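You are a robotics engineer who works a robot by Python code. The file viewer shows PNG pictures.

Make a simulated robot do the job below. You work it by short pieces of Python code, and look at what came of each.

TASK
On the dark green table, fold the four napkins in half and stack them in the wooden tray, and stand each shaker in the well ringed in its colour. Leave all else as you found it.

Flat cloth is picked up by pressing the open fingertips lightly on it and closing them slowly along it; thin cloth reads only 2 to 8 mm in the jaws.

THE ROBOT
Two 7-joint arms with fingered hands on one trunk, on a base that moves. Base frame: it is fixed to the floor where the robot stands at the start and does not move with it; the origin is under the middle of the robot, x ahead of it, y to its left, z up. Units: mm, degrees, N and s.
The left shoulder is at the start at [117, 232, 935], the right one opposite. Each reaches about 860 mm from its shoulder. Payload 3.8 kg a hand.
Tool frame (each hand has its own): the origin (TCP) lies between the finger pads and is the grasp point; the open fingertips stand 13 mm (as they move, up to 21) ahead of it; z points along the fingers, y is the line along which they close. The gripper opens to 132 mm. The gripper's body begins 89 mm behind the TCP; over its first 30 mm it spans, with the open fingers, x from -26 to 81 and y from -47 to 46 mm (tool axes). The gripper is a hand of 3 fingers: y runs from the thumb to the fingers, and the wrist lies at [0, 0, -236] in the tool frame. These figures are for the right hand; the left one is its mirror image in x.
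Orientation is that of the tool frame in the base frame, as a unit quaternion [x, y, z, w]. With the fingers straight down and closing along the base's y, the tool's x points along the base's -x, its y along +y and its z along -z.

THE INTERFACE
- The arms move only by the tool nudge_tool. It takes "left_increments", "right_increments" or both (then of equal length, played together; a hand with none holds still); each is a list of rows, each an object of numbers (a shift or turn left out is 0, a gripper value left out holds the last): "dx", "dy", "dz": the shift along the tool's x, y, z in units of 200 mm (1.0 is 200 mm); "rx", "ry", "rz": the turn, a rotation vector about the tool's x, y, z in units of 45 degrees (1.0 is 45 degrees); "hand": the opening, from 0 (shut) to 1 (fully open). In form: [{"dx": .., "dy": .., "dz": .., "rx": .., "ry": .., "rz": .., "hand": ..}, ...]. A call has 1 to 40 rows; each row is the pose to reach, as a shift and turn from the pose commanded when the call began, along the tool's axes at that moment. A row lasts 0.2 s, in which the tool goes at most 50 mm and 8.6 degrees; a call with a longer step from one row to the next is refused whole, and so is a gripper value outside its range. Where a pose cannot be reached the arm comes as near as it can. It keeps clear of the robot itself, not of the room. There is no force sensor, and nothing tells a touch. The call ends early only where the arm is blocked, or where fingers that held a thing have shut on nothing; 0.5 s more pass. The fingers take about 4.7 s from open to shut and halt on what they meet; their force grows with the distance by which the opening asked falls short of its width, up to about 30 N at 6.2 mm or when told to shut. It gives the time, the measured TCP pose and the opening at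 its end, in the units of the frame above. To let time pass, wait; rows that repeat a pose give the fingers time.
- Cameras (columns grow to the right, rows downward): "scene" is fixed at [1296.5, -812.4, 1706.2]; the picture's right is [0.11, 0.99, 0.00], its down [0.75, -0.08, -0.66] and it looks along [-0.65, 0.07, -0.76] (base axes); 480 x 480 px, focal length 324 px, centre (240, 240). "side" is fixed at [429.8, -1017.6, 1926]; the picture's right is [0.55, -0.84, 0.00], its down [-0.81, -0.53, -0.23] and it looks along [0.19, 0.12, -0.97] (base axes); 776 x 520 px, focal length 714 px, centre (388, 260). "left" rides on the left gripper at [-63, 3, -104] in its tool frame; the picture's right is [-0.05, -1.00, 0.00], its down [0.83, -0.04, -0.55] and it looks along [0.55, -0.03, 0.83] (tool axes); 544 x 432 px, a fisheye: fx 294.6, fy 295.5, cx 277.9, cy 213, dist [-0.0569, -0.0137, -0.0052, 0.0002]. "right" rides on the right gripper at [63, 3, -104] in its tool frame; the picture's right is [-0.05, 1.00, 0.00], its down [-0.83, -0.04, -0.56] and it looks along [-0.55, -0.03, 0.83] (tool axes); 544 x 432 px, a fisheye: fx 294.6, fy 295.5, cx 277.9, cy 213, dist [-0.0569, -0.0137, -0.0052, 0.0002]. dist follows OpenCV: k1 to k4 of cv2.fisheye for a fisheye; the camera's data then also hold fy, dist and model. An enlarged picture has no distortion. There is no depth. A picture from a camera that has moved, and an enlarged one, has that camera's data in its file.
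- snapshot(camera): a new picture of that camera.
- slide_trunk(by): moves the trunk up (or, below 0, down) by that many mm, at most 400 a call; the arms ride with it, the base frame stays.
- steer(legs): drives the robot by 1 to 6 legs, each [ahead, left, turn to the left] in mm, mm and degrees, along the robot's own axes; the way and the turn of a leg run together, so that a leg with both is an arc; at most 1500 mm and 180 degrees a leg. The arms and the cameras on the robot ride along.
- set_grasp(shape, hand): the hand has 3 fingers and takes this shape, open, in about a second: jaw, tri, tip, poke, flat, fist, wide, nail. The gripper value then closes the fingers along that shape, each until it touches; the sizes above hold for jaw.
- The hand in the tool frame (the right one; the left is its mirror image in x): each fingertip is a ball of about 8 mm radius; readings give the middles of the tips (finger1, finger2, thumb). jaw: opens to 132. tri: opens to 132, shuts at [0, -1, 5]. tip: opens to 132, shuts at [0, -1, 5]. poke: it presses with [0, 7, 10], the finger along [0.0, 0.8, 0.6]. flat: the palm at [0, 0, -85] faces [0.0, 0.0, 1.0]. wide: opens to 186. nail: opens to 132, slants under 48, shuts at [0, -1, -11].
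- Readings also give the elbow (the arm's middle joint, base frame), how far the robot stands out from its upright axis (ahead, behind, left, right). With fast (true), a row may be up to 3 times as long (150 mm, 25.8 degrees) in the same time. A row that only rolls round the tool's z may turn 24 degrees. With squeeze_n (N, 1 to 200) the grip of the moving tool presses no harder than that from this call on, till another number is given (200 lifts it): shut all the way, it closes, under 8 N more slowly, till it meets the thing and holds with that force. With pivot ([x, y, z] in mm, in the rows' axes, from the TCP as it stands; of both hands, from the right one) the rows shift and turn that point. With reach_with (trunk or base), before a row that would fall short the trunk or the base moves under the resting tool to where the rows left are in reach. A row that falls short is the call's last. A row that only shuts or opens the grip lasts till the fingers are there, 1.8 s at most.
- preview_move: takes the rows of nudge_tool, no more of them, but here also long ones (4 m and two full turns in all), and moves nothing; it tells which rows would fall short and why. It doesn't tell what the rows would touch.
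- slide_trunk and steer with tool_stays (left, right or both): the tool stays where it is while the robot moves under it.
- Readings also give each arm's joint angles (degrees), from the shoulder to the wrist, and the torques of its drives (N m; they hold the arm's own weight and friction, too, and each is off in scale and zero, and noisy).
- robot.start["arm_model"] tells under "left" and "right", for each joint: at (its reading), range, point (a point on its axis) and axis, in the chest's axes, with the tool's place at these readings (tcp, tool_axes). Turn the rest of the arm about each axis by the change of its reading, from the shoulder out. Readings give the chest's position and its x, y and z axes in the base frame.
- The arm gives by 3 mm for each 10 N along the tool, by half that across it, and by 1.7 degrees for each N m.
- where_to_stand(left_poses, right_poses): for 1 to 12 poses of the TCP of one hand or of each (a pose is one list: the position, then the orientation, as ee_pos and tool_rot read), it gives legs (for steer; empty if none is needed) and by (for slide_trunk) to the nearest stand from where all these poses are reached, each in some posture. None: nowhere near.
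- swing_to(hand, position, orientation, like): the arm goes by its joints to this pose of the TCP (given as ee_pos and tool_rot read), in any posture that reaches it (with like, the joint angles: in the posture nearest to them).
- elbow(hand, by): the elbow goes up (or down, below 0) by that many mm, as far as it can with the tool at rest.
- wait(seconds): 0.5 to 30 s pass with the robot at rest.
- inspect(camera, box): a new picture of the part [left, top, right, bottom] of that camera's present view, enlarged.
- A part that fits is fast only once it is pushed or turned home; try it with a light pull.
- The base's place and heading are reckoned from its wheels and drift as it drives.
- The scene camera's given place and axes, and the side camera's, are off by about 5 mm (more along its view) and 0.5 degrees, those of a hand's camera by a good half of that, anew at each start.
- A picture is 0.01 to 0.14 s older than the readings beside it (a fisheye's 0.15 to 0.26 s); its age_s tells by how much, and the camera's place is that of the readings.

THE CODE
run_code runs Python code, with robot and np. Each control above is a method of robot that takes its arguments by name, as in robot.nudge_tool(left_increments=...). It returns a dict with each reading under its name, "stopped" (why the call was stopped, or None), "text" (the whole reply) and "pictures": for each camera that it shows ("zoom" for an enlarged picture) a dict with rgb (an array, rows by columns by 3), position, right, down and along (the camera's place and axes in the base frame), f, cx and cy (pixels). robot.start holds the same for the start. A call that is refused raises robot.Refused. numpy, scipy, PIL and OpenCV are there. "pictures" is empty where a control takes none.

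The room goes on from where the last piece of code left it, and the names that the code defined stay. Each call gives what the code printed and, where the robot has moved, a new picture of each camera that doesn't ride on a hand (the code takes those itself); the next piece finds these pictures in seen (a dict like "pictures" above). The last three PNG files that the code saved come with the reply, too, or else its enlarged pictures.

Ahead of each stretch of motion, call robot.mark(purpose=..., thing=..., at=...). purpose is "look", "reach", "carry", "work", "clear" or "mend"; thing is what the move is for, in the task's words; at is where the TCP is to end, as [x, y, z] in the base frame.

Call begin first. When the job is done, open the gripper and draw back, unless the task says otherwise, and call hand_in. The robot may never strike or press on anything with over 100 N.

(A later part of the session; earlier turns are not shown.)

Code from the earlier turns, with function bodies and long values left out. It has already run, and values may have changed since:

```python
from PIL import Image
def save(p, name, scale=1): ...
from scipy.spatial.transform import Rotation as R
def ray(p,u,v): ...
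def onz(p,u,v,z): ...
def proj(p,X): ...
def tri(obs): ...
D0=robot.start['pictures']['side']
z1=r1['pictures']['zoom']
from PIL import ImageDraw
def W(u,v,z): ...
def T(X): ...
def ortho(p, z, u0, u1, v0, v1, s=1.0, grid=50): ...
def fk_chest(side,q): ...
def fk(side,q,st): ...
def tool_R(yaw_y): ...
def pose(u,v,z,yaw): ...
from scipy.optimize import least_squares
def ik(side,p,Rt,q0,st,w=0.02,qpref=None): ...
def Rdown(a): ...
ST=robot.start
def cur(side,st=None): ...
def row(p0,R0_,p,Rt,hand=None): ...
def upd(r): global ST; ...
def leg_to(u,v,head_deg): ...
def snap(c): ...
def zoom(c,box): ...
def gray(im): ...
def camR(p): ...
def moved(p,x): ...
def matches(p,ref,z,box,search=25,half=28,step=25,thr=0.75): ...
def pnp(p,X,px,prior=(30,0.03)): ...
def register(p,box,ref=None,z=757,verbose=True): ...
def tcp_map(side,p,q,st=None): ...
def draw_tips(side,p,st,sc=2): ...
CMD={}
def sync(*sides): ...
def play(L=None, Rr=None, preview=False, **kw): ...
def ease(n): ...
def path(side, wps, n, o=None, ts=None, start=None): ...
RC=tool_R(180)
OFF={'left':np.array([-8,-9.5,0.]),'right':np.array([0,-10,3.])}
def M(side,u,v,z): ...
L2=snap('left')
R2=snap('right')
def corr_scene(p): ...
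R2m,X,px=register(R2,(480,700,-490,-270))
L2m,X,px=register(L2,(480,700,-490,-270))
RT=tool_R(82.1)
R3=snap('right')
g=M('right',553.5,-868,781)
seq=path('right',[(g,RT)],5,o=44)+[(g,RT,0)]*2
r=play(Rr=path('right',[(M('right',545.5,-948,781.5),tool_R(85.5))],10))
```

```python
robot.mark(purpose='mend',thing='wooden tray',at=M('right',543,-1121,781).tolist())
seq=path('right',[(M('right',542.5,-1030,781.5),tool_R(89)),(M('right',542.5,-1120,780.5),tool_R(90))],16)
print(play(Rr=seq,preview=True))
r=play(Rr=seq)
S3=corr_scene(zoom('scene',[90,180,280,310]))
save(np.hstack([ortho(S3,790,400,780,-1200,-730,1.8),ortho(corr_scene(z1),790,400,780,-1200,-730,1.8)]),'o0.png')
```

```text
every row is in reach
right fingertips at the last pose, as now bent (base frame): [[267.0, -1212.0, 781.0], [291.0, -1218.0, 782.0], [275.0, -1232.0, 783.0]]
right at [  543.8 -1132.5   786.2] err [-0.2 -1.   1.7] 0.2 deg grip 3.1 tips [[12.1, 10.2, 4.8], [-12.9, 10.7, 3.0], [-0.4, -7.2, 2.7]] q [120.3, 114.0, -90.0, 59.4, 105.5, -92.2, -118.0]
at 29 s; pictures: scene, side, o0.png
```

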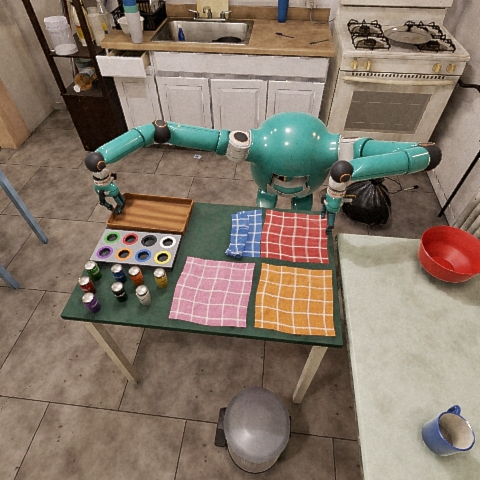

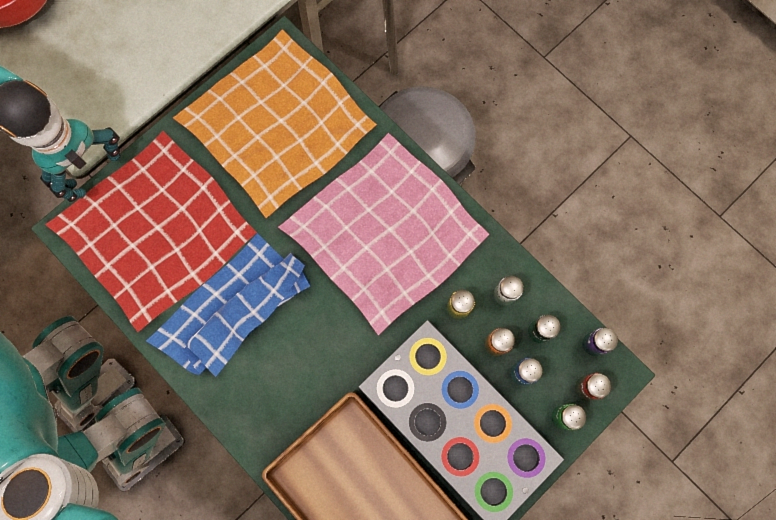

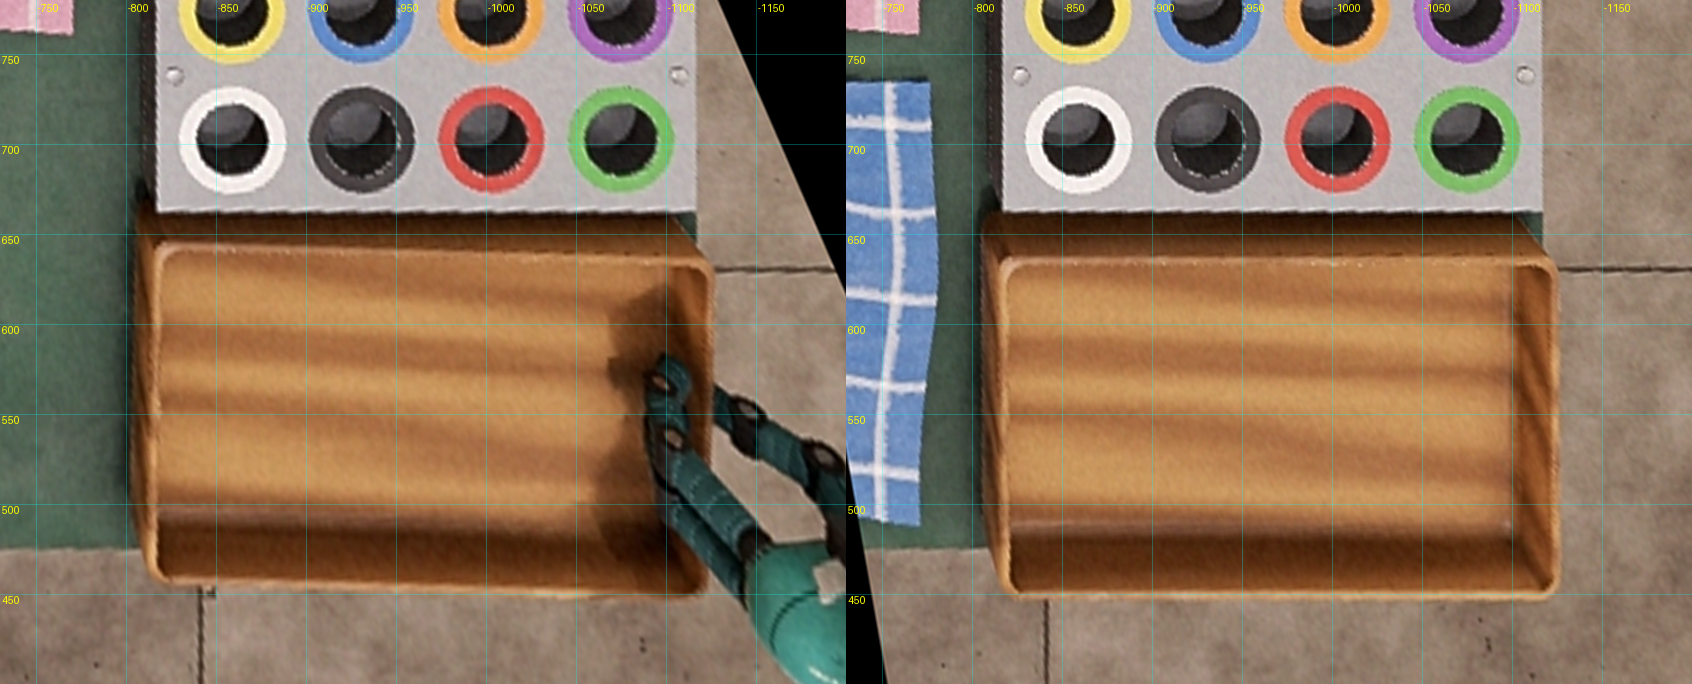

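```python
robot.mark(purpose='clear',thing='wooden tray',at=M('right',545,-1100,835).tolist())
p,Rm=CMD['right']
seq=[(p,Rm,30)]+path('right',[(p+W(0,0,35),Rm),(M('right',548,-1085,845),tool_R(94))],7,o=40)
r=play(Rr=seq)
Db=zoom('side',[140,225,320,385]); Sb=corr_scene(zoom('scene',[215,200,280,265]))
save(np.hstack([ortho(Db,762,430,750,-700,-490,3,25),ortho(Sb,762,430,750,-700,-490,3,25)]),'o.png')
save(Sb,'s.png',2)
```

```text
right at [  549.1 -1096.6   851.3] err [-0.4 -0.1  2.3] 0.3 deg grip 40.2 tips [[13.1, 27.8, 5.3], [-11.9, 27.5, 5.4], [0.3, -29.3, 3.9]] q [124.6, 114.8, -79.0, 64.6, 98.8, -104.1, -114.6]
at 32 s; pictures: scene, side, o.png, s.png
```

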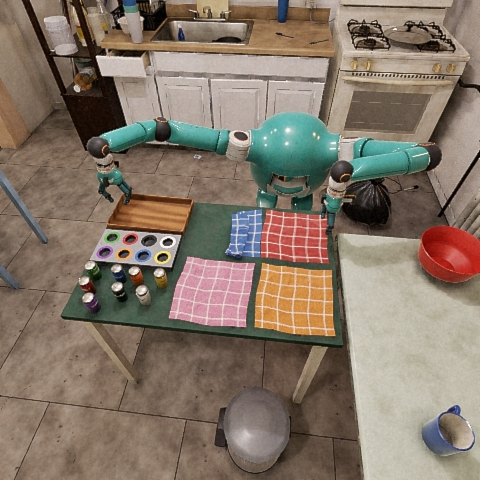

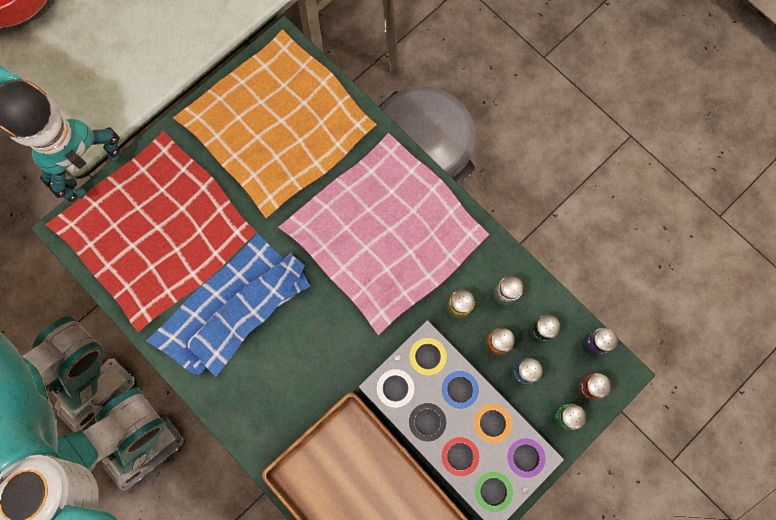

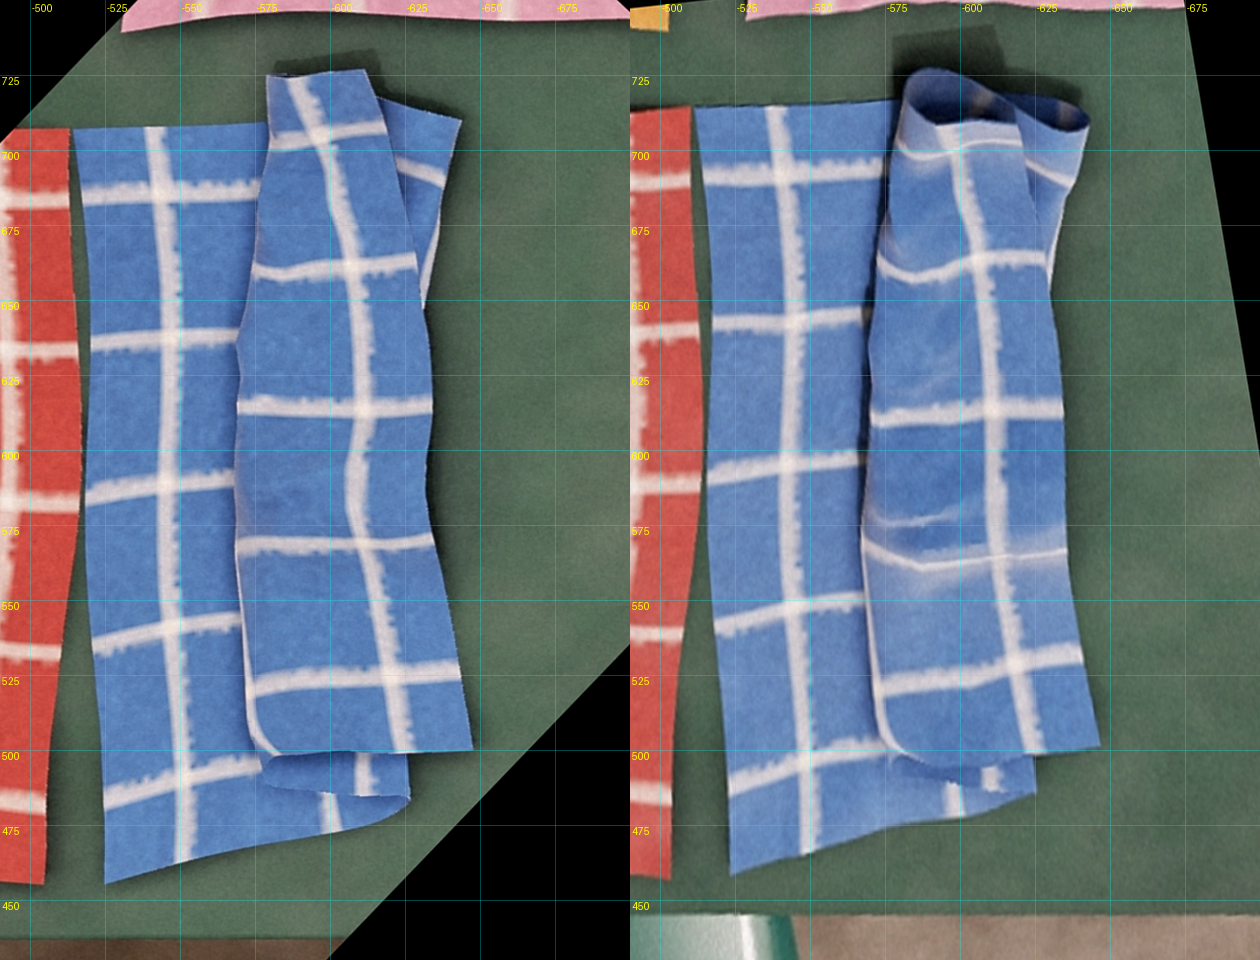

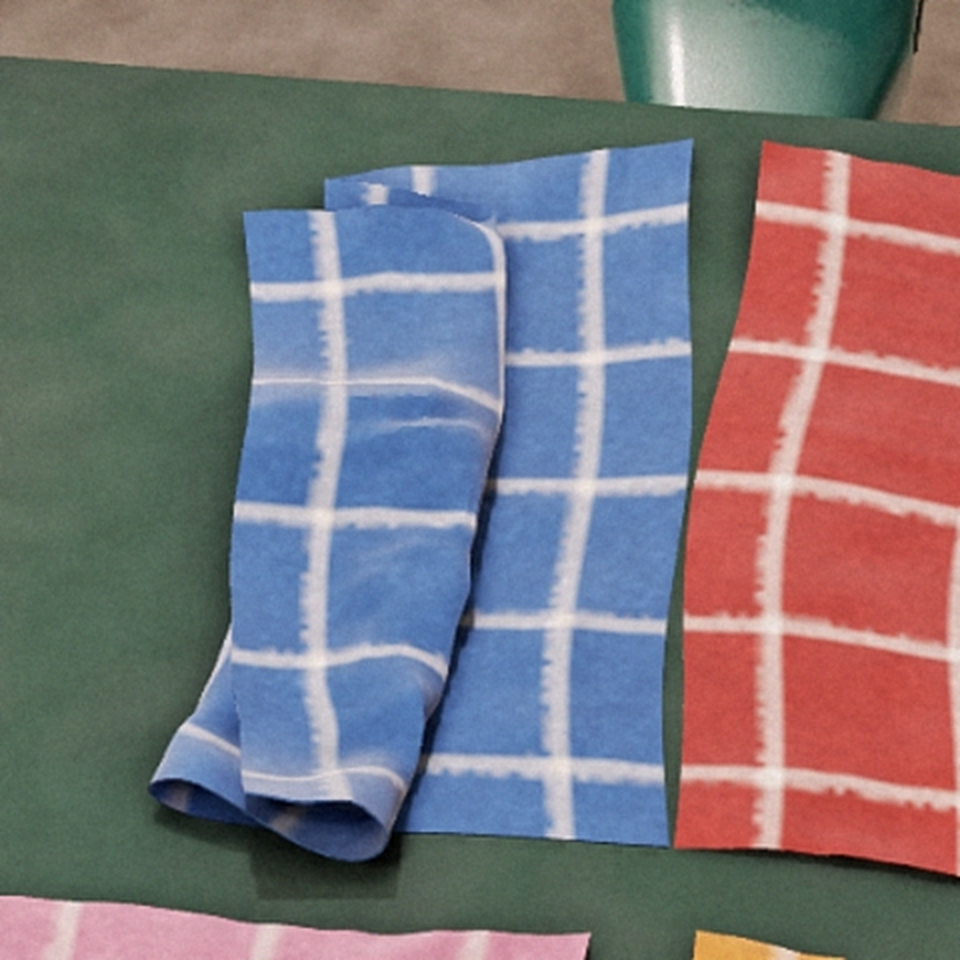

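```python
def tipzoom(side,sz=110):
    p=snap(side); P,Rt=cur(side); out=[]
    c=proj(p,[P+Rt@np.array(t) for t in ST[side+'_fingertips']])
    for cc in ((c[0]+c[1])/2,c[2]):
        z=zoom(side,[cc[0]-sz/2,cc[1]-sz/2+5,cc[0]+sz/2,cc[1]+sz/2+5])
        I=Image.fromarray(z['rgb']); d=ImageDraw.Draw(I)
        for t in ST[side+'_fingertips']:
            C=P+Rt@np.array(t); w=C-z['position']; w/=np.linalg.norm(w); a=np.cross(w,[0,0,1]);a/=np.linalg.norm(a);b=np.cross(w,a)
            pts=proj(z,[C+8*(a*np.cos(k)+b*np.sin(k)) for k in np.linspace(0,2*np.pi,40)])
            d.line([tuple(x) for x in pts],fill=(255,255,0))
        out.append((z,np.array(I)))
    return out
tl=tipzoom('left');tr=tipzoom('right'); STcal=ST
save(np.hstack([x[1] for x in tl]),'tl.png',1.5);save(np.hstack([x[1] for x in tr]),'tr.png',1.5)
print({k:v for k,v in tl[0][0].items() if k!='rgb'}, tl[0][0]['rgb'].shape)
```

```text
{'position': array([ 509.5, -348.3,  939.2]), 'right': array([ 1. , -0.2,  0. ]), 'down': array([-0.1, -0.8,  0.6]), 'along': array([-0.1, -0.5, -0.8]), 'f': 1228.6, 'cx': 690.2, 'cy': 365.9, 'age_s': 0.189} (544, 544, 3)
at 32 s; pictures: tl.png, tr.png
```

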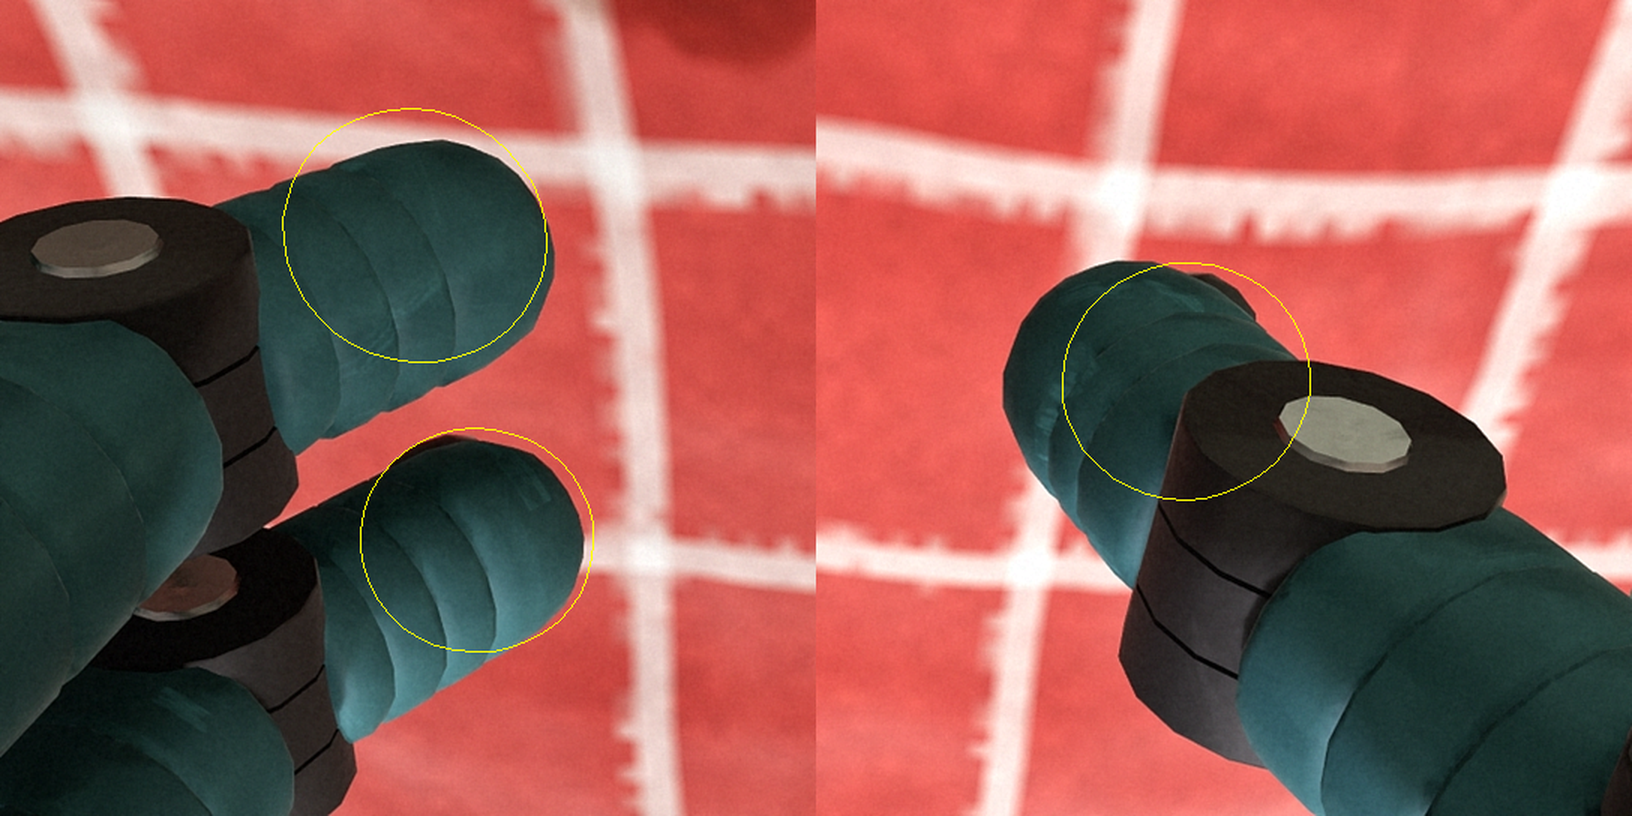

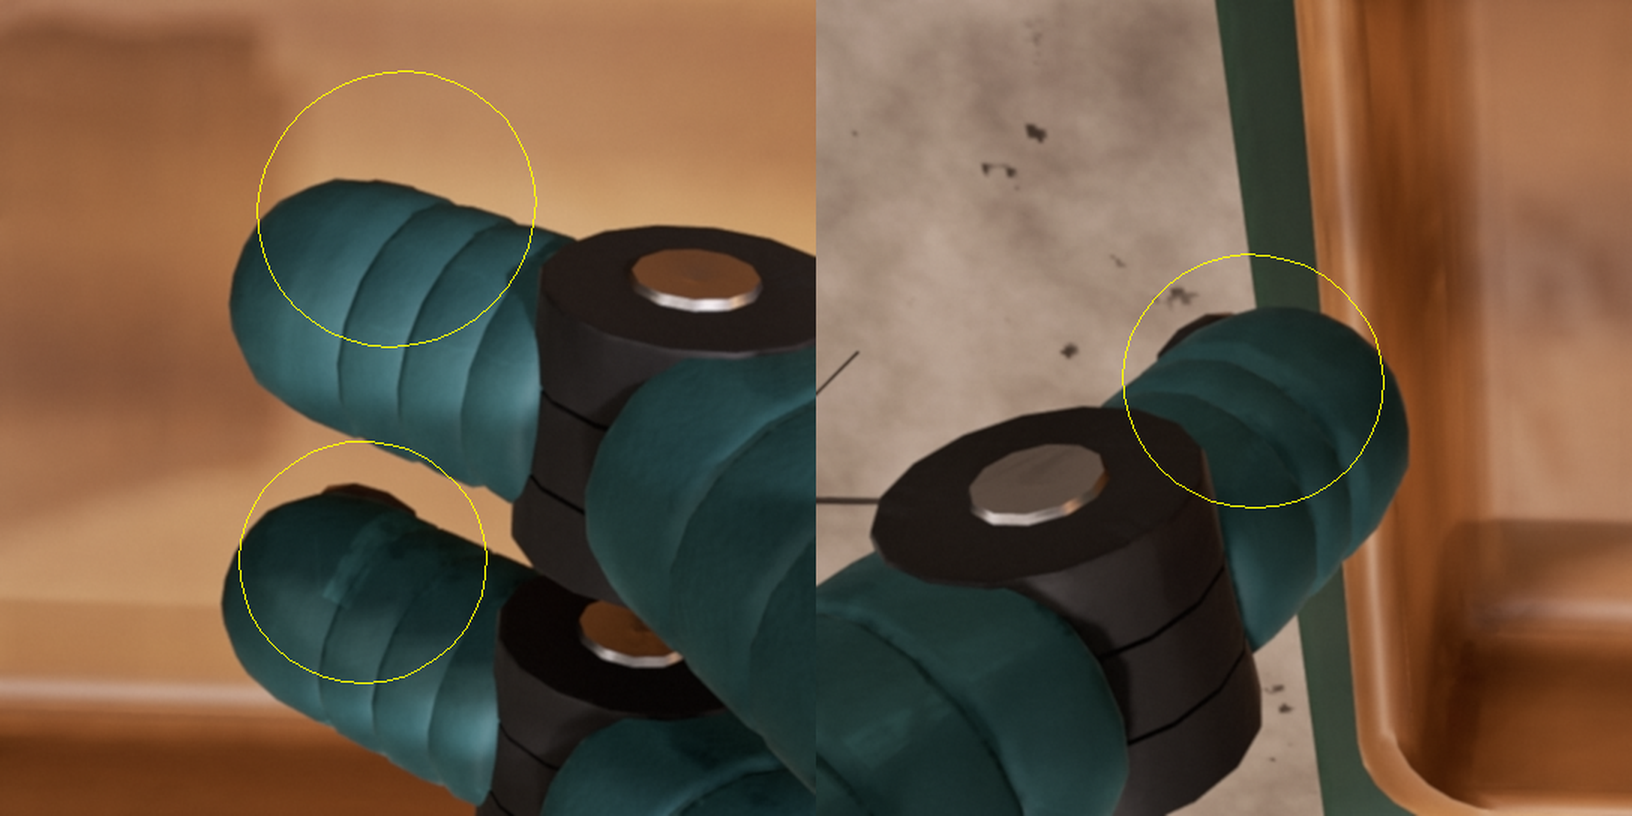

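```python
obs={'left':[(tl[0][0],442,253,[-12,39.3,5]),(tl[0][0],479,547,[12,39.0,5]),(tl[1][0],308,381,[0,-40.2,4])],
     'right':[(tr[0][0],352,302,[12.3,28,5]),(tr[0][0],332,602,[-12,27.8,5]),(tr[1][0],471,429,[0,-29.3,4])]}
def fcal(x):
    out=[]
    for k,s in enumerate(('left','right')):
        P,Rt=cur(s,STcal)
        for z,u,v,t in obs[s]:
            t=np.array(t,float); t[1]-=np.sign(t[1])*x[6]
            q=dict(z); q['position']=z['position']+Rt@x[3*k:3*k+3]
            out+=list((proj(q,P+Rt@t)[0]-np.array([u,v])/1.5)/6)
    return np.r_[out,x[:6]/3,x[6]/1.5]
s=least_squares(fcal,np.zeros(7)); print(s.x,s.fun)
HE={'left':s.x[:3].copy(),'right':s.x[3:6].copy()}
def he(side,p,st=None):
    q=dict(p); q['position']=np.array(p['position'])+cur(side,st)[1]@HE[side]; return q
def hsnap(side): return he(side,snap(side))
def hzoom(side,box): return he(side,zoom(side,box))
def offset(side,box,ref=None,z=757):
    p=hsnap(side); q,X,px=register(p,box,ref,z); t=T(tcp_map(side,p,q)[0]); o=T(ST[side+'_ee_pos'])-t
    print(side,'tcp in map',t,'OFF',o); return o,p,q
OFF['left'],_,_=offset('left',(480,700,-490,-270))
OFF['right']=np.array([2,-7,5.])
robot.mark(purpose='reach',thing='red napkin',at=M('right',579,-489,800).tolist())
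sr=path('right',[(M('right',570,-700,850),tool_R(150)),(M('right',579,-489,805),RC)],20,o=46)
sl=[(CMD['left'][0],RC,62)]*12+path('left',[(M('left',585,-280,805),RC)],8,o=46)
print(play(L=sl,Rr=sr,preview=True))
r=play(L=sl,Rr=sr)
oL,pL,qL=offset('left',(480,700,-490,-270)); oR,pR,qR=offset('right',(480,700,-490,-270))
save(np.hstack([pL['rgb'],pR['rgb']]),'h.png',1.5)
```

```text
[-1.8 -1.4 -2.5  4.7  0.6 -1.7  1.4] [-0.5 -0.8  0.5  0.3  0.2  0.5  0.3 -1.7 -0.3  1.1  0.   0.5 -0.6 -0.5 -0.8  1.6  0.2 -0.6  0.9]
n 59 med err 0.6 shift [ 4.1 16.6 -4.4] rot [-0.74, -0.02, 0.33]
left tcp in map [ 581.7 -272.7  831.2] OFF [ -4.5 -15.3   3.6]
every row is in reach
left fingertips at the last pose, as now bent (base frame): [[465.0, -398.0, 803.0], [459.0, -421.0, 803.0], [539.0, -427.0, 804.0]]
right fingertips at the last pose, as now bent (base frame): [[425.0, -619.0, 805.0], [430.0, -596.0, 805.0], [483.0, -620.0, 806.0]]
left at [ 580.4 -296.   808.5] err [-0.1 -0.7 -0.1] 0.3 deg grip 44.5 tips [[-11.5, 30.5, 4.4], [12.5, 31.0, 5.1], [0.1, -32.1, 4.3]] q [149.8, 71.3, -93.5, 119.6, -66.8, 83.5, 76.7]
right at [ 580.6 -496.2  810.1] err [-0.4 -0.2  0.1] 0.3 deg grip 46.0 tips [[11.9, 30.8, 4.7], [-11.8, 30.8, 4.3], [-0.6, -31.6, 4.0]] q [138.3, 60.0, -76.9, 114.1, 109.0, -92.0, -95.1]
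n 36 med err 0.93 shift [ 4.4 15.6 -3.6] rot [-0.36, 0.17, 0.46]
left tcp in map [ 585.  -281.   805.3] OFF [ -4.6 -15.    3.2]
n 40 med err 0.28 shift [-1.6 10.5 -4.3] rot [-0.73, -0.1, -0.23]
right tcp in map [ 579.5 -487.   805. ] OFF [ 1.1 -9.2  5.1]
at 37 s; pictures: scene, side, h.png
```

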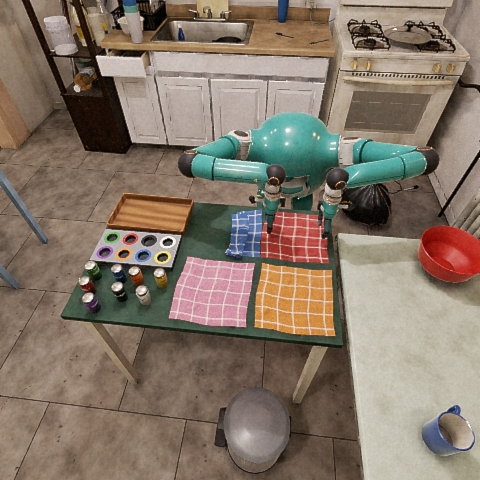

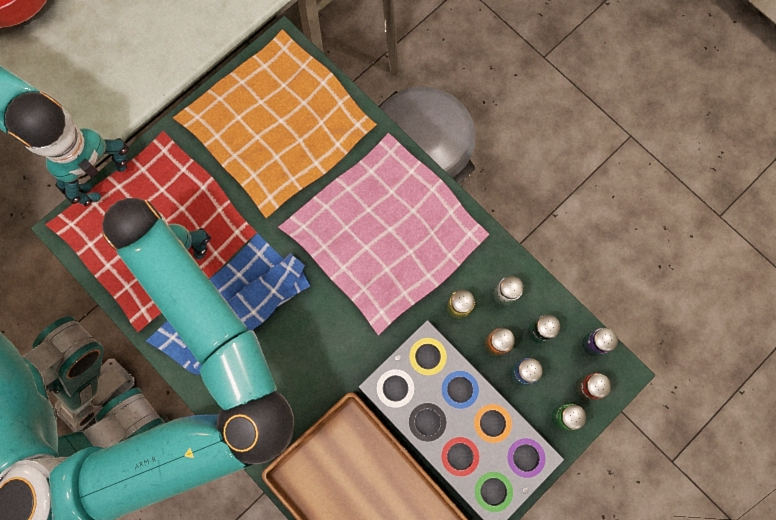

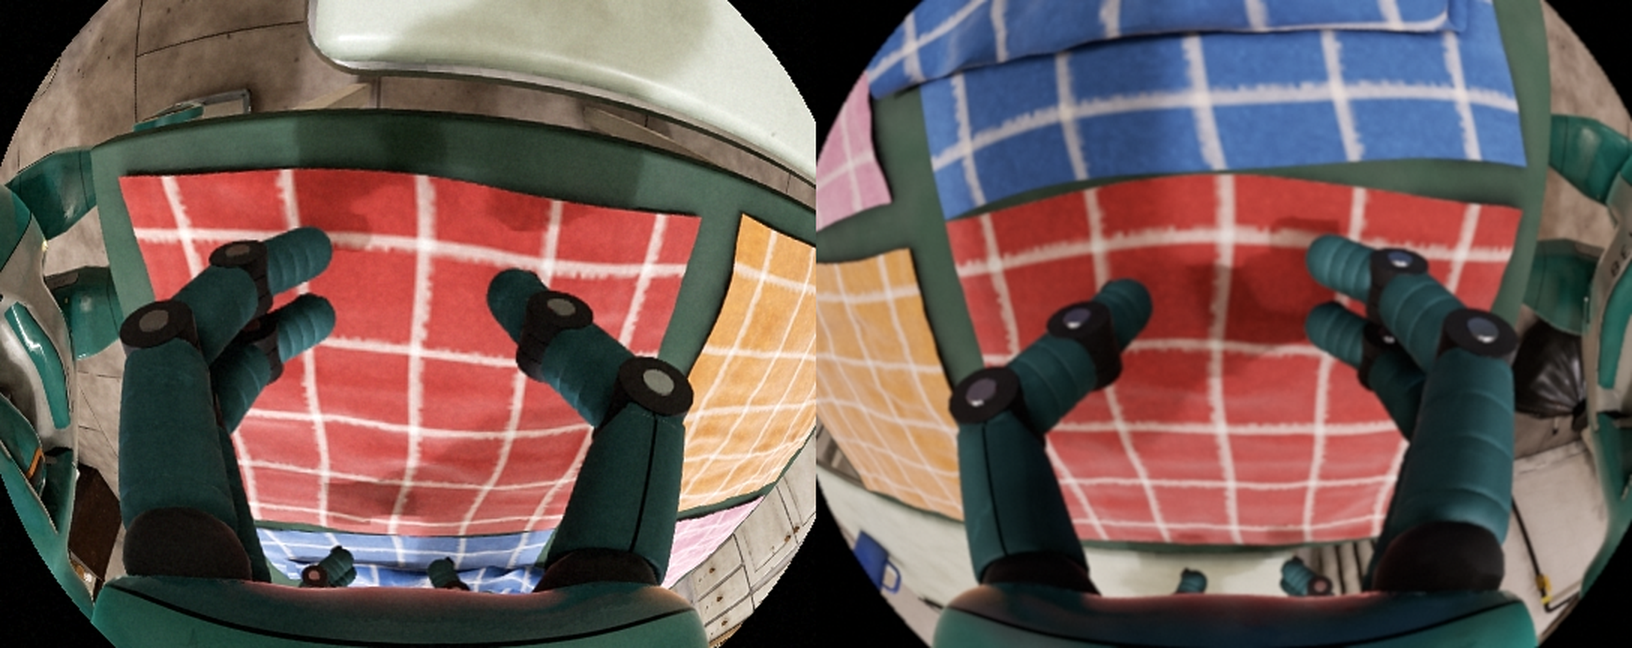

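```python
def edges_at(p,v,u0,u1,z=757):
    im=ortho(p,z,u0,u1,v-4,v+4,2,0).astype(float).mean(1)
    tab=im[:6].mean(0); tb2=im[-6:].mean(0)
    d=np.linalg.norm(im-(tab+tb2)/2,axis=1)>55
    i=np.where(d)[0]; return u1-i[0]/2,u1-(i[-1]+1)/2
for v in (-258,-280,-380,-489,-500):
    e=edges_at(D0,v,445,727); print(v,e,np.mean(e))
OFF['left']=oL;OFF['right']=oR
print(ST['left_joint torques'],ST['right_joint torques'])
robot.mark(purpose='reach',thing='red napkin',at=M('left',587,-279,768).tolist())
r=play(L=path('left',[(M('left',586.5,-279,768),RC)],7),Rr=path('right',[(M('right',582,-489,768),RC)],7))
print(ST['left_joint torques'],ST['right_joint torques'])
save(np.hstack([snap('left')['rgb'],snap('right')['rgb']]),'h.png',1.5)
```

```text
-258 (np.float64(710.5), np.float64(458.0)) 584.25
-280 (np.float64(712.5), np.float64(458.0)) 585.25
-380 (np.float64(717.5), np.float64(461.5)) 589.5
-489 (np.float64(708.0), np.float64(454.5)) 581.25
-500 (np.float64(708.0), np.float64(454.0)) 581.0
[12.92, 2.53, 6.23, -1.42, 0.03, 0.25, 0.4] [14.1, 2.72, 6.16, -1.89, -0.03, 0.12, 0.04]
left at [ 581.5 -295.   773.5] err [-0.4 -1.   2.3] 0.2 deg grip 44.9 tips [[-11.3, 30.3, 5.0], [12.2, 29.7, 4.9], [0.1, -32.1, 4.3]] q [145.8, 70.8, -94.9, 121.2, -71.1, 80.1, 77.8]
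right at [ 582.6 -498.1  776.7] err [-0.5  0.1  3.6] 0.2 deg grip 46.4 tips [[11.9, 30.8, 4.7], [-11.8, 30.8, 4.3], [-0.6, -31.6, 4.0]] q [134.4, 59.9, -78.1, 115.8, 104.9, -89.4, -94.6]
[10.92, 1.51, 4.77, -1.07, -0.05, 0.16, 0.36] [12.19, 1.82, 4.11, -1.69, -0.18, 0.39, 0.03]
at 39 s; pictures: scene, side, h.png
```

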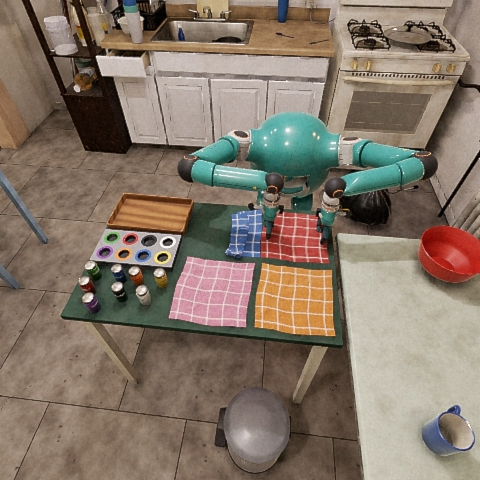

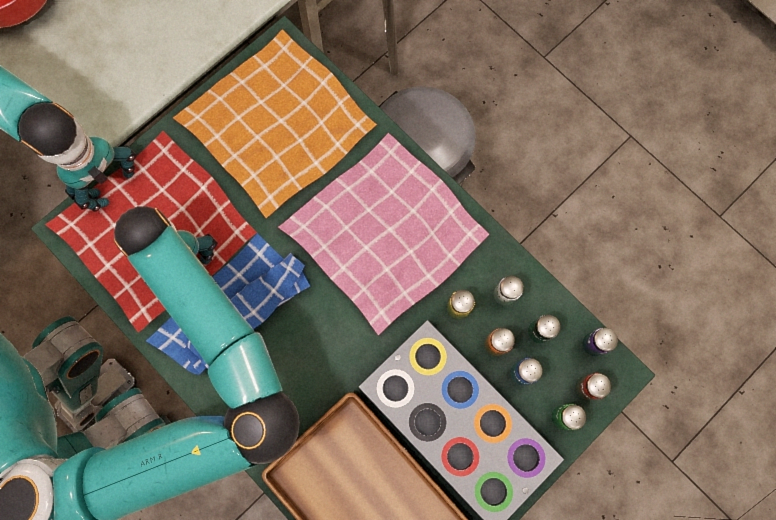

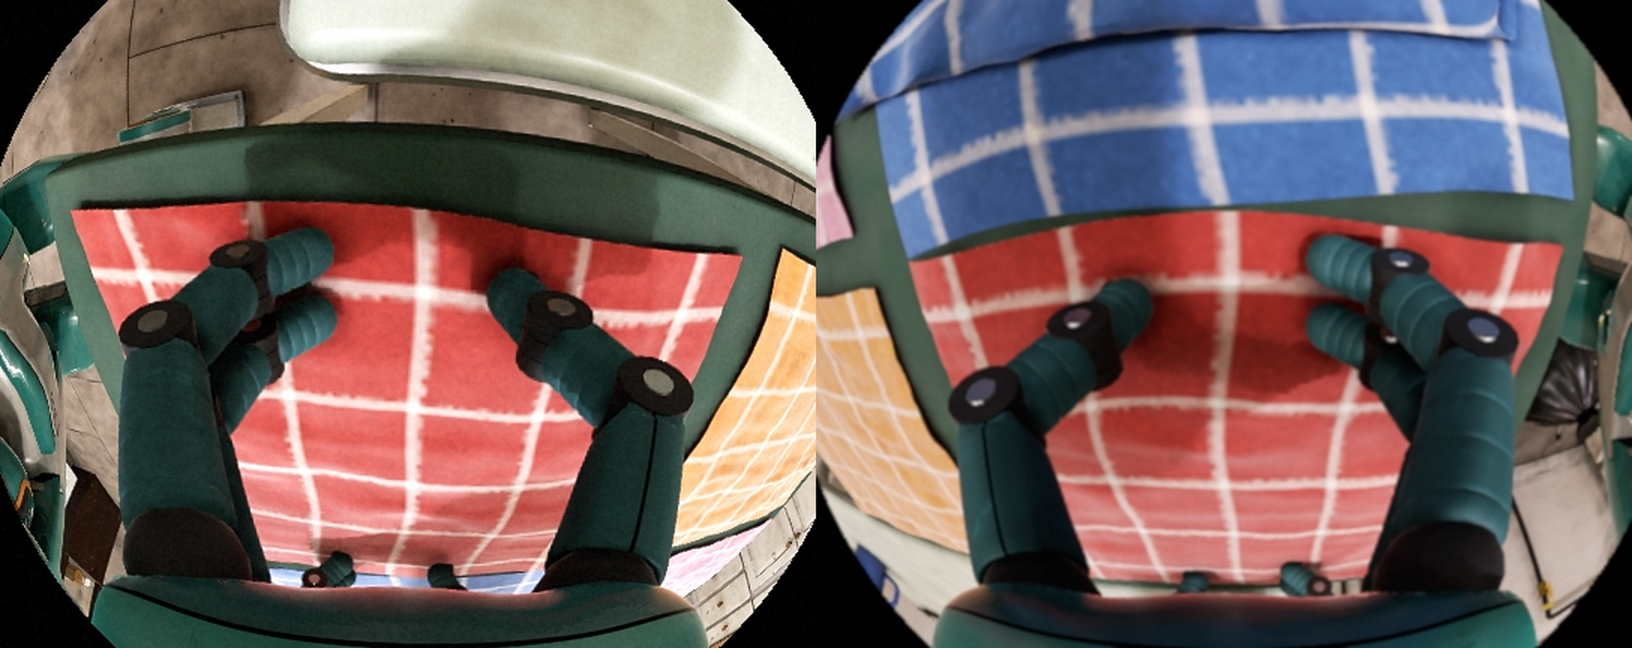

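```python
def hold(side,os): return [(CMD[side][0],CMD[side][1],o) for o in os]
robot.mark(purpose='work',thing='red napkin',at=M('left',587,-279,768).tolist())
os_=[38,30,22,14,0,0]
r=play(L=hold('left',os_),Rr=hold('right',os_))
print(r['time'],ST['left_joint torques'],ST['right_joint torques'])
save(np.hstack([snap('left')['rgb'],snap('right')['rgb']]),'h.png',1.5)
save(zoom('scene',[245,190,345,290]),'s.png',1.5)
```

```text
STOPPED: stopped in row 1 (left hand): the held thing left the tool; the commanded pose is now the measured one
left at [ 584.4 -295.1  774.2] err [ 2.5 -1.1  3. ] 0.3 deg grip 38.2 tips [[-12.4, 27.6, 4.7], [12.2, 27.9, 6.0], [0.4, -28.6, 5.5]] q [145.9, 70.8, -94.8, 120.9, -71.2, 80.2, 77.6]
right at [ 584.  -497.3  776.8] err [0.9 0.9 3.7] 0.3 deg grip 40.2 tips [[12.8, 28.1, 6.0], [-12.0, 28.2, 6.1], [0.6, -30.1, 3.3]] q [134.5, 59.8, -78.0, 115.6, 104.9, -89.5, -94.6]
time: 40.2
left_ee_pos: [503.6, -418.3, 774.2]
left_tool_rot: [-0.622, 0.783, -0.001, 0.002]
left_grip_width: 38.2
left_shape: jaw
left_fingertips: [[-12.4, 27.6, 4.7], [12.2, 27.9, 6.0], [0.4, -28.6, 5.5]]
left_joint angles: [145.9, 70.8, -94.8, 120.9, -71.2, 80.2, 77.6]
left_joint torques: [12.11, 1.58, 5.3, -0.05, 0.57, 0.38, 0.36]
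left_elbow: [478.2, -123.1, 1052.2]
right_ee_pos: [458.0, -615.3, 776.8]
right_tool_rot: [-0.623, 0.783, -0.001, -0.002]
right_grip_width: 40.2
right_shape: jaw
right_fingertips: [[12.8, 28.1, 6.0], [-12.0, 28.2, 6.1], [0.6, -30.1, 3.3]]
right_joint angles: [134.5, 59.8, -78.0, 115.6, 104.9, -89.5, -94.6]
right_joint torques: [13.25, 1.57, 5.0, -1.5, 0.34, 0.05, 0.0]
right_elbow: [340.9, -890.2, 1010.0]
left joints allow a turn about the tool's z of: [250.0, -100.0]
right joints allow a turn about the tool's z of: [280.0, -80.0]
trunk travel left (down, up): [-218.0, 263.0]
robot x, y, heading: [29.3, -442.4, -13.2]
stands out: [520.0, 300.0, 480.0, 430.0]
chest position: [102.5, -457.3, 925.2]
chest axes: [[0.7763, -0.1827, -0.6033], [0.2291, 0.9734, 0.0], [0.5872, -0.1382, 0.7975]]
stopped in row 1 (left hand): the held thing left the tool; the commanded pose is now the measured one
40.2 [12.11, 1.58, 5.3, -0.05, 0.57, 0.38, 0.36] [13.25, 1.57, 5.0, -1.5, 0.34, 0.05, 0.0]
at 40 s; pictures: scene, side, h.png, s.png
```

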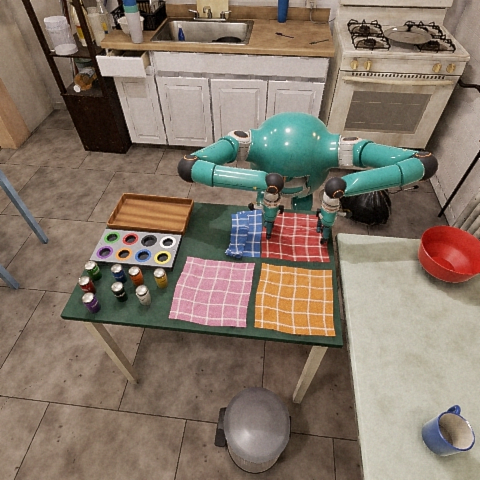

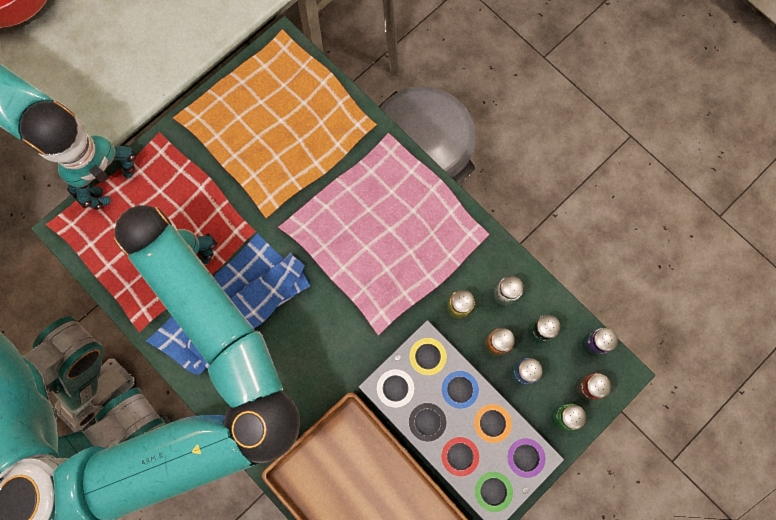

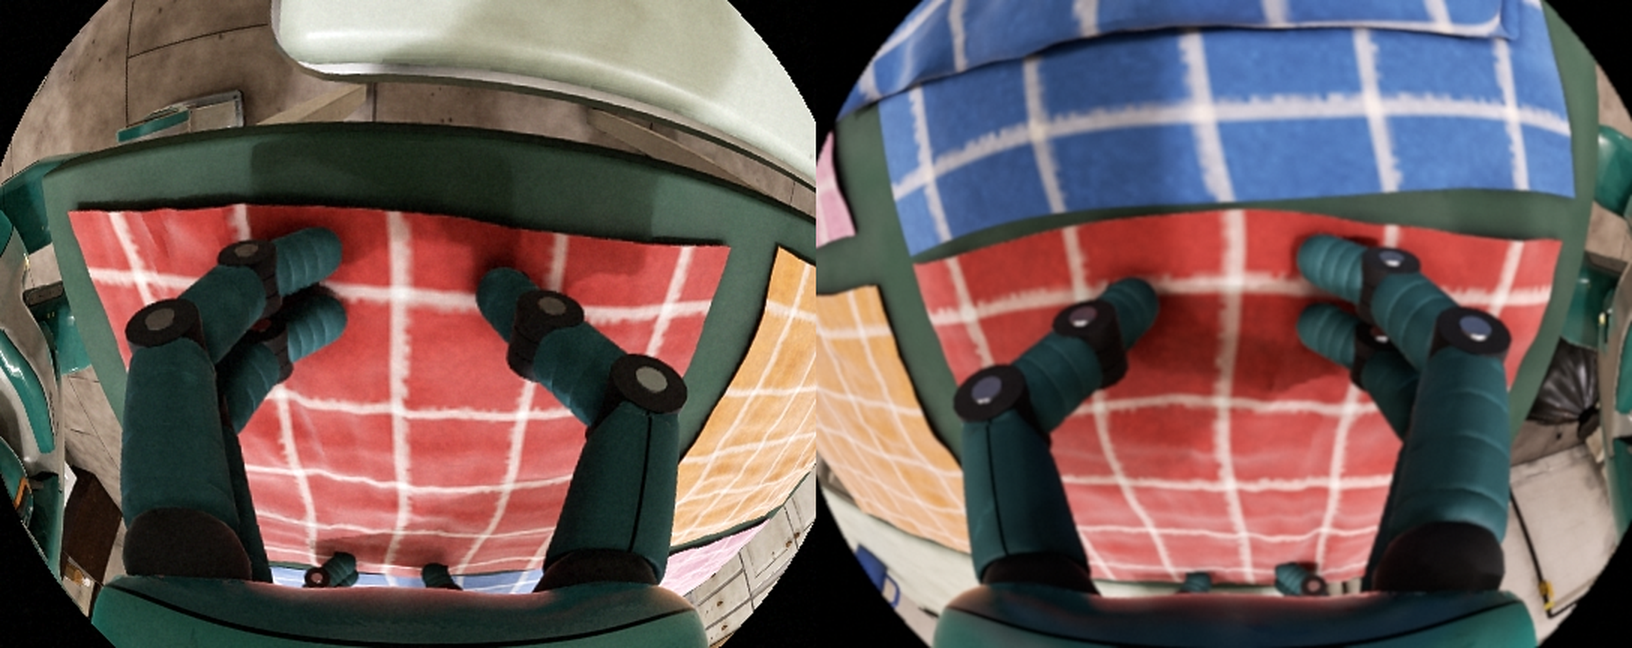

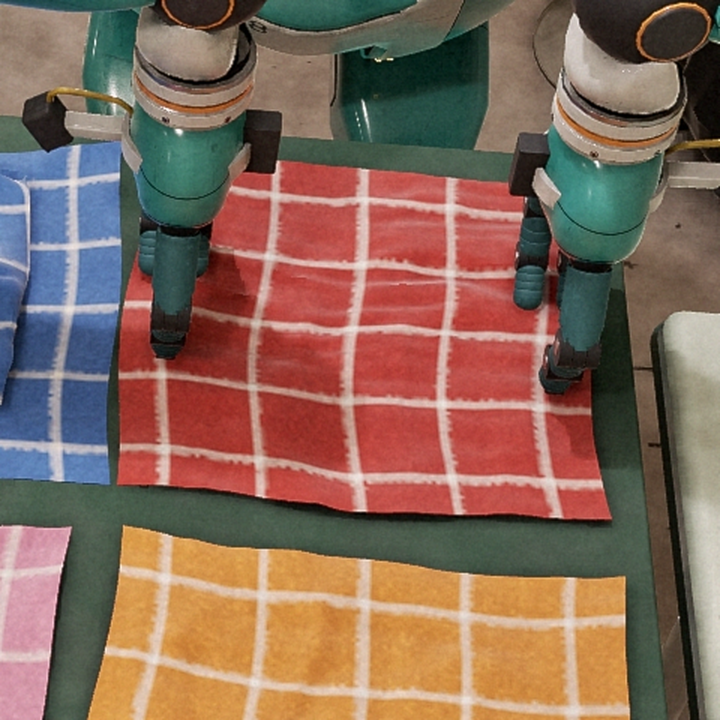

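```python
def mark_pts(im,pts,u1,v1,s):
    I=Image.fromarray(im); d=ImageDraw.Draw(I)
    for u,v in pts:
        x,y=(v1-v)*s,(u1-u)*s; d.line([(x-6,y),(x+6,y)],fill=(0,255,0)); d.line([(x,y-6),(x,y+6)],fill=(0,255,0))
    return np.array(I)
def hand_ortho(side,z,du=150,dv=70,s=2.5,p=None):
    p=p or hsnap(side); t=T(ST[side+'_ee_pos']); u0,u1,v0,v1=round(t[0]-du),round(t[0]+du),round(t[1]-dv),round(t[1]+dv)
    P,Rt=cur(side)
    return mark_pts(ortho(p,z,u0,u1,v0,v1,s,25),[t[:2]]+[T(P+Rt@np.array(x))[:2] for x in ST[side+'_fingertips']],u1,v1,s)
save(np.hstack([hand_ortho('left',760.5),hand_ortho('right',763)]),'o.png',1.3)
```

```text
at 40 s; pictures: o.png
```

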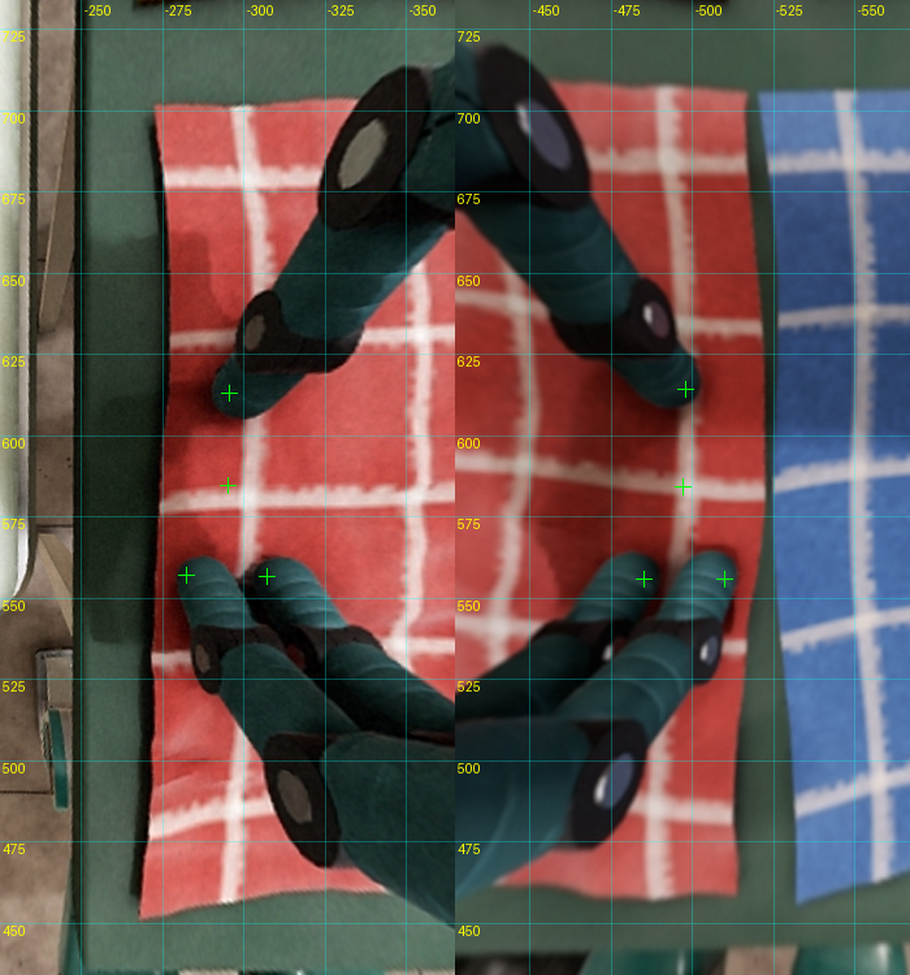

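```python
def tiltx(Rm,a): return Rm@R.from_rotvec([np.radians(a),0,0]).as_matrix()
RCp=tiltx(RC,0.8)
pl=CMD['left'][0];pr=CMD['right'][0]
L=[(pl+W(-2,0,2),RCp,None),(pl+W(-5.5,0,2),RCp,None),(pl+W(-6,0,-1),RCp,None),(pl+W(-6,0,-4),RCp,None)]
Rr=[(pr+W(0,0,0.5),RCp,None),(pr+W(-1,0,0.5),RCp,None),(pr+W(-1.5,0,-1.5),RCp,None),(pr+W(-1.5,0,-4),RCp,None)]
L+= [(L[-1][0],RCp,None),(L[-1][0],RCp,0)]; Rr+=[(Rr[-1][0],RCp,None),(Rr[-1][0],RCp,0)]
r=play(L=L,Rr=Rr)
print(r['time'],ST['left_joint torques'],ST['right_joint torques'])
save(np.hstack([snap('left')['rgb'],snap('right')['rgb']]),'h.png',1.5)
save(zoom('scene',[245,190,345,290]),'s.png',1.5)
```

```text
STOPPED: stopped in row 6 (right hand): the held thing left the tool; the commanded pose is now the measured one
left at [ 576.1 -295.   771. ] err [-2.3  0.   0.8] 0.5 deg grip 7.0 tips [[-12.7, 7.9, 1.2], [12.0, 7.9, 0.4], [0.1, 7.0, -4.9]] q [145.7, 71.1, -94.7, 122.8, -71.8, 79.9, 79.3]
right at [ 583.1 -497.5  776.4] err [ 0.6 -0.2  3.6] 0.2 deg grip 0.0 tips [[11.8, 9.6, 5.5], [-12.1, 8.1, 4.7], [0.0, -6.0, 3.1]] q [134.4, 60.1, -77.9, 116.8, 103.8, -89.0, -93.8]
time: 43.3
left_ee_pos: [495.5, -416.4, 771.0]
left_tool_rot: [-0.622, 0.783, -0.001, 0.004]
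left_grip_width: 7.0
left_shape: jaw
left_fingertips: [[-12.7, 7.9, 1.2], [12.0, 7.9, 0.4], [0.1, 7.0, -4.9]]
left_joint angles: [145.7, 71.1, -94.7, 122.8, -71.8, 79.9, 79.3]
left_joint torques: [13.15, 2.97, 6.25, -0.84, -0.06, 0.24, 0.41]
left_elbow: [478.1, -121.9, 1050.9]
right_ee_pos: [457.1, -615.3, 776.4]
right_tool_rot: [-0.623, 0.782, -0.007, 0.005]
right_grip_width: 0.0
right_shape: jaw
right_fingertips: [[11.8, 9.6, 5.5], [-12.1, 8.1, 4.7], [0.0, -6.0, 3.1]]
right_joint angles: [134.4, 60.1, -77.9, 116.8, 103.8, -89.0, -93.8]
right_joint torques: [10.83, 1.42, 3.25, -1.39, 0.05, 0.44, 0.02]
right_elbow: [340.2, -890.9, 1008.9]
left joints allow a turn about the tool's z of: [250.0, -100.0]
right joints allow a turn about the tool's z of: [270.0, -80.0]
trunk travel left (down, up): [-218.0, 263.0]
robot x, y, heading: [29.3, -442.5, -13.3]
stands out: [500.0, 300.0, 480.0, 430.0]
chest position: [102.0, -457.2, 925.2]
chest axes: [[0.7767, -0.1828, -0.6028], [0.2292, 0.9734, 0.0001], [0.5867, -0.1382, 0.7979]]
stopped in row 6 (right hand): the held thing left the tool; the commanded pose is now the measured one
43.3 [13.15, 2.97, 6.25, -0.84, -0.06, 0.24, 0.41] [10.83, 1.42, 3.25, -1.39, 0.05, 0.44, 0.02]
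at 43 s; pictures: scene, side, h.png, s.png
```

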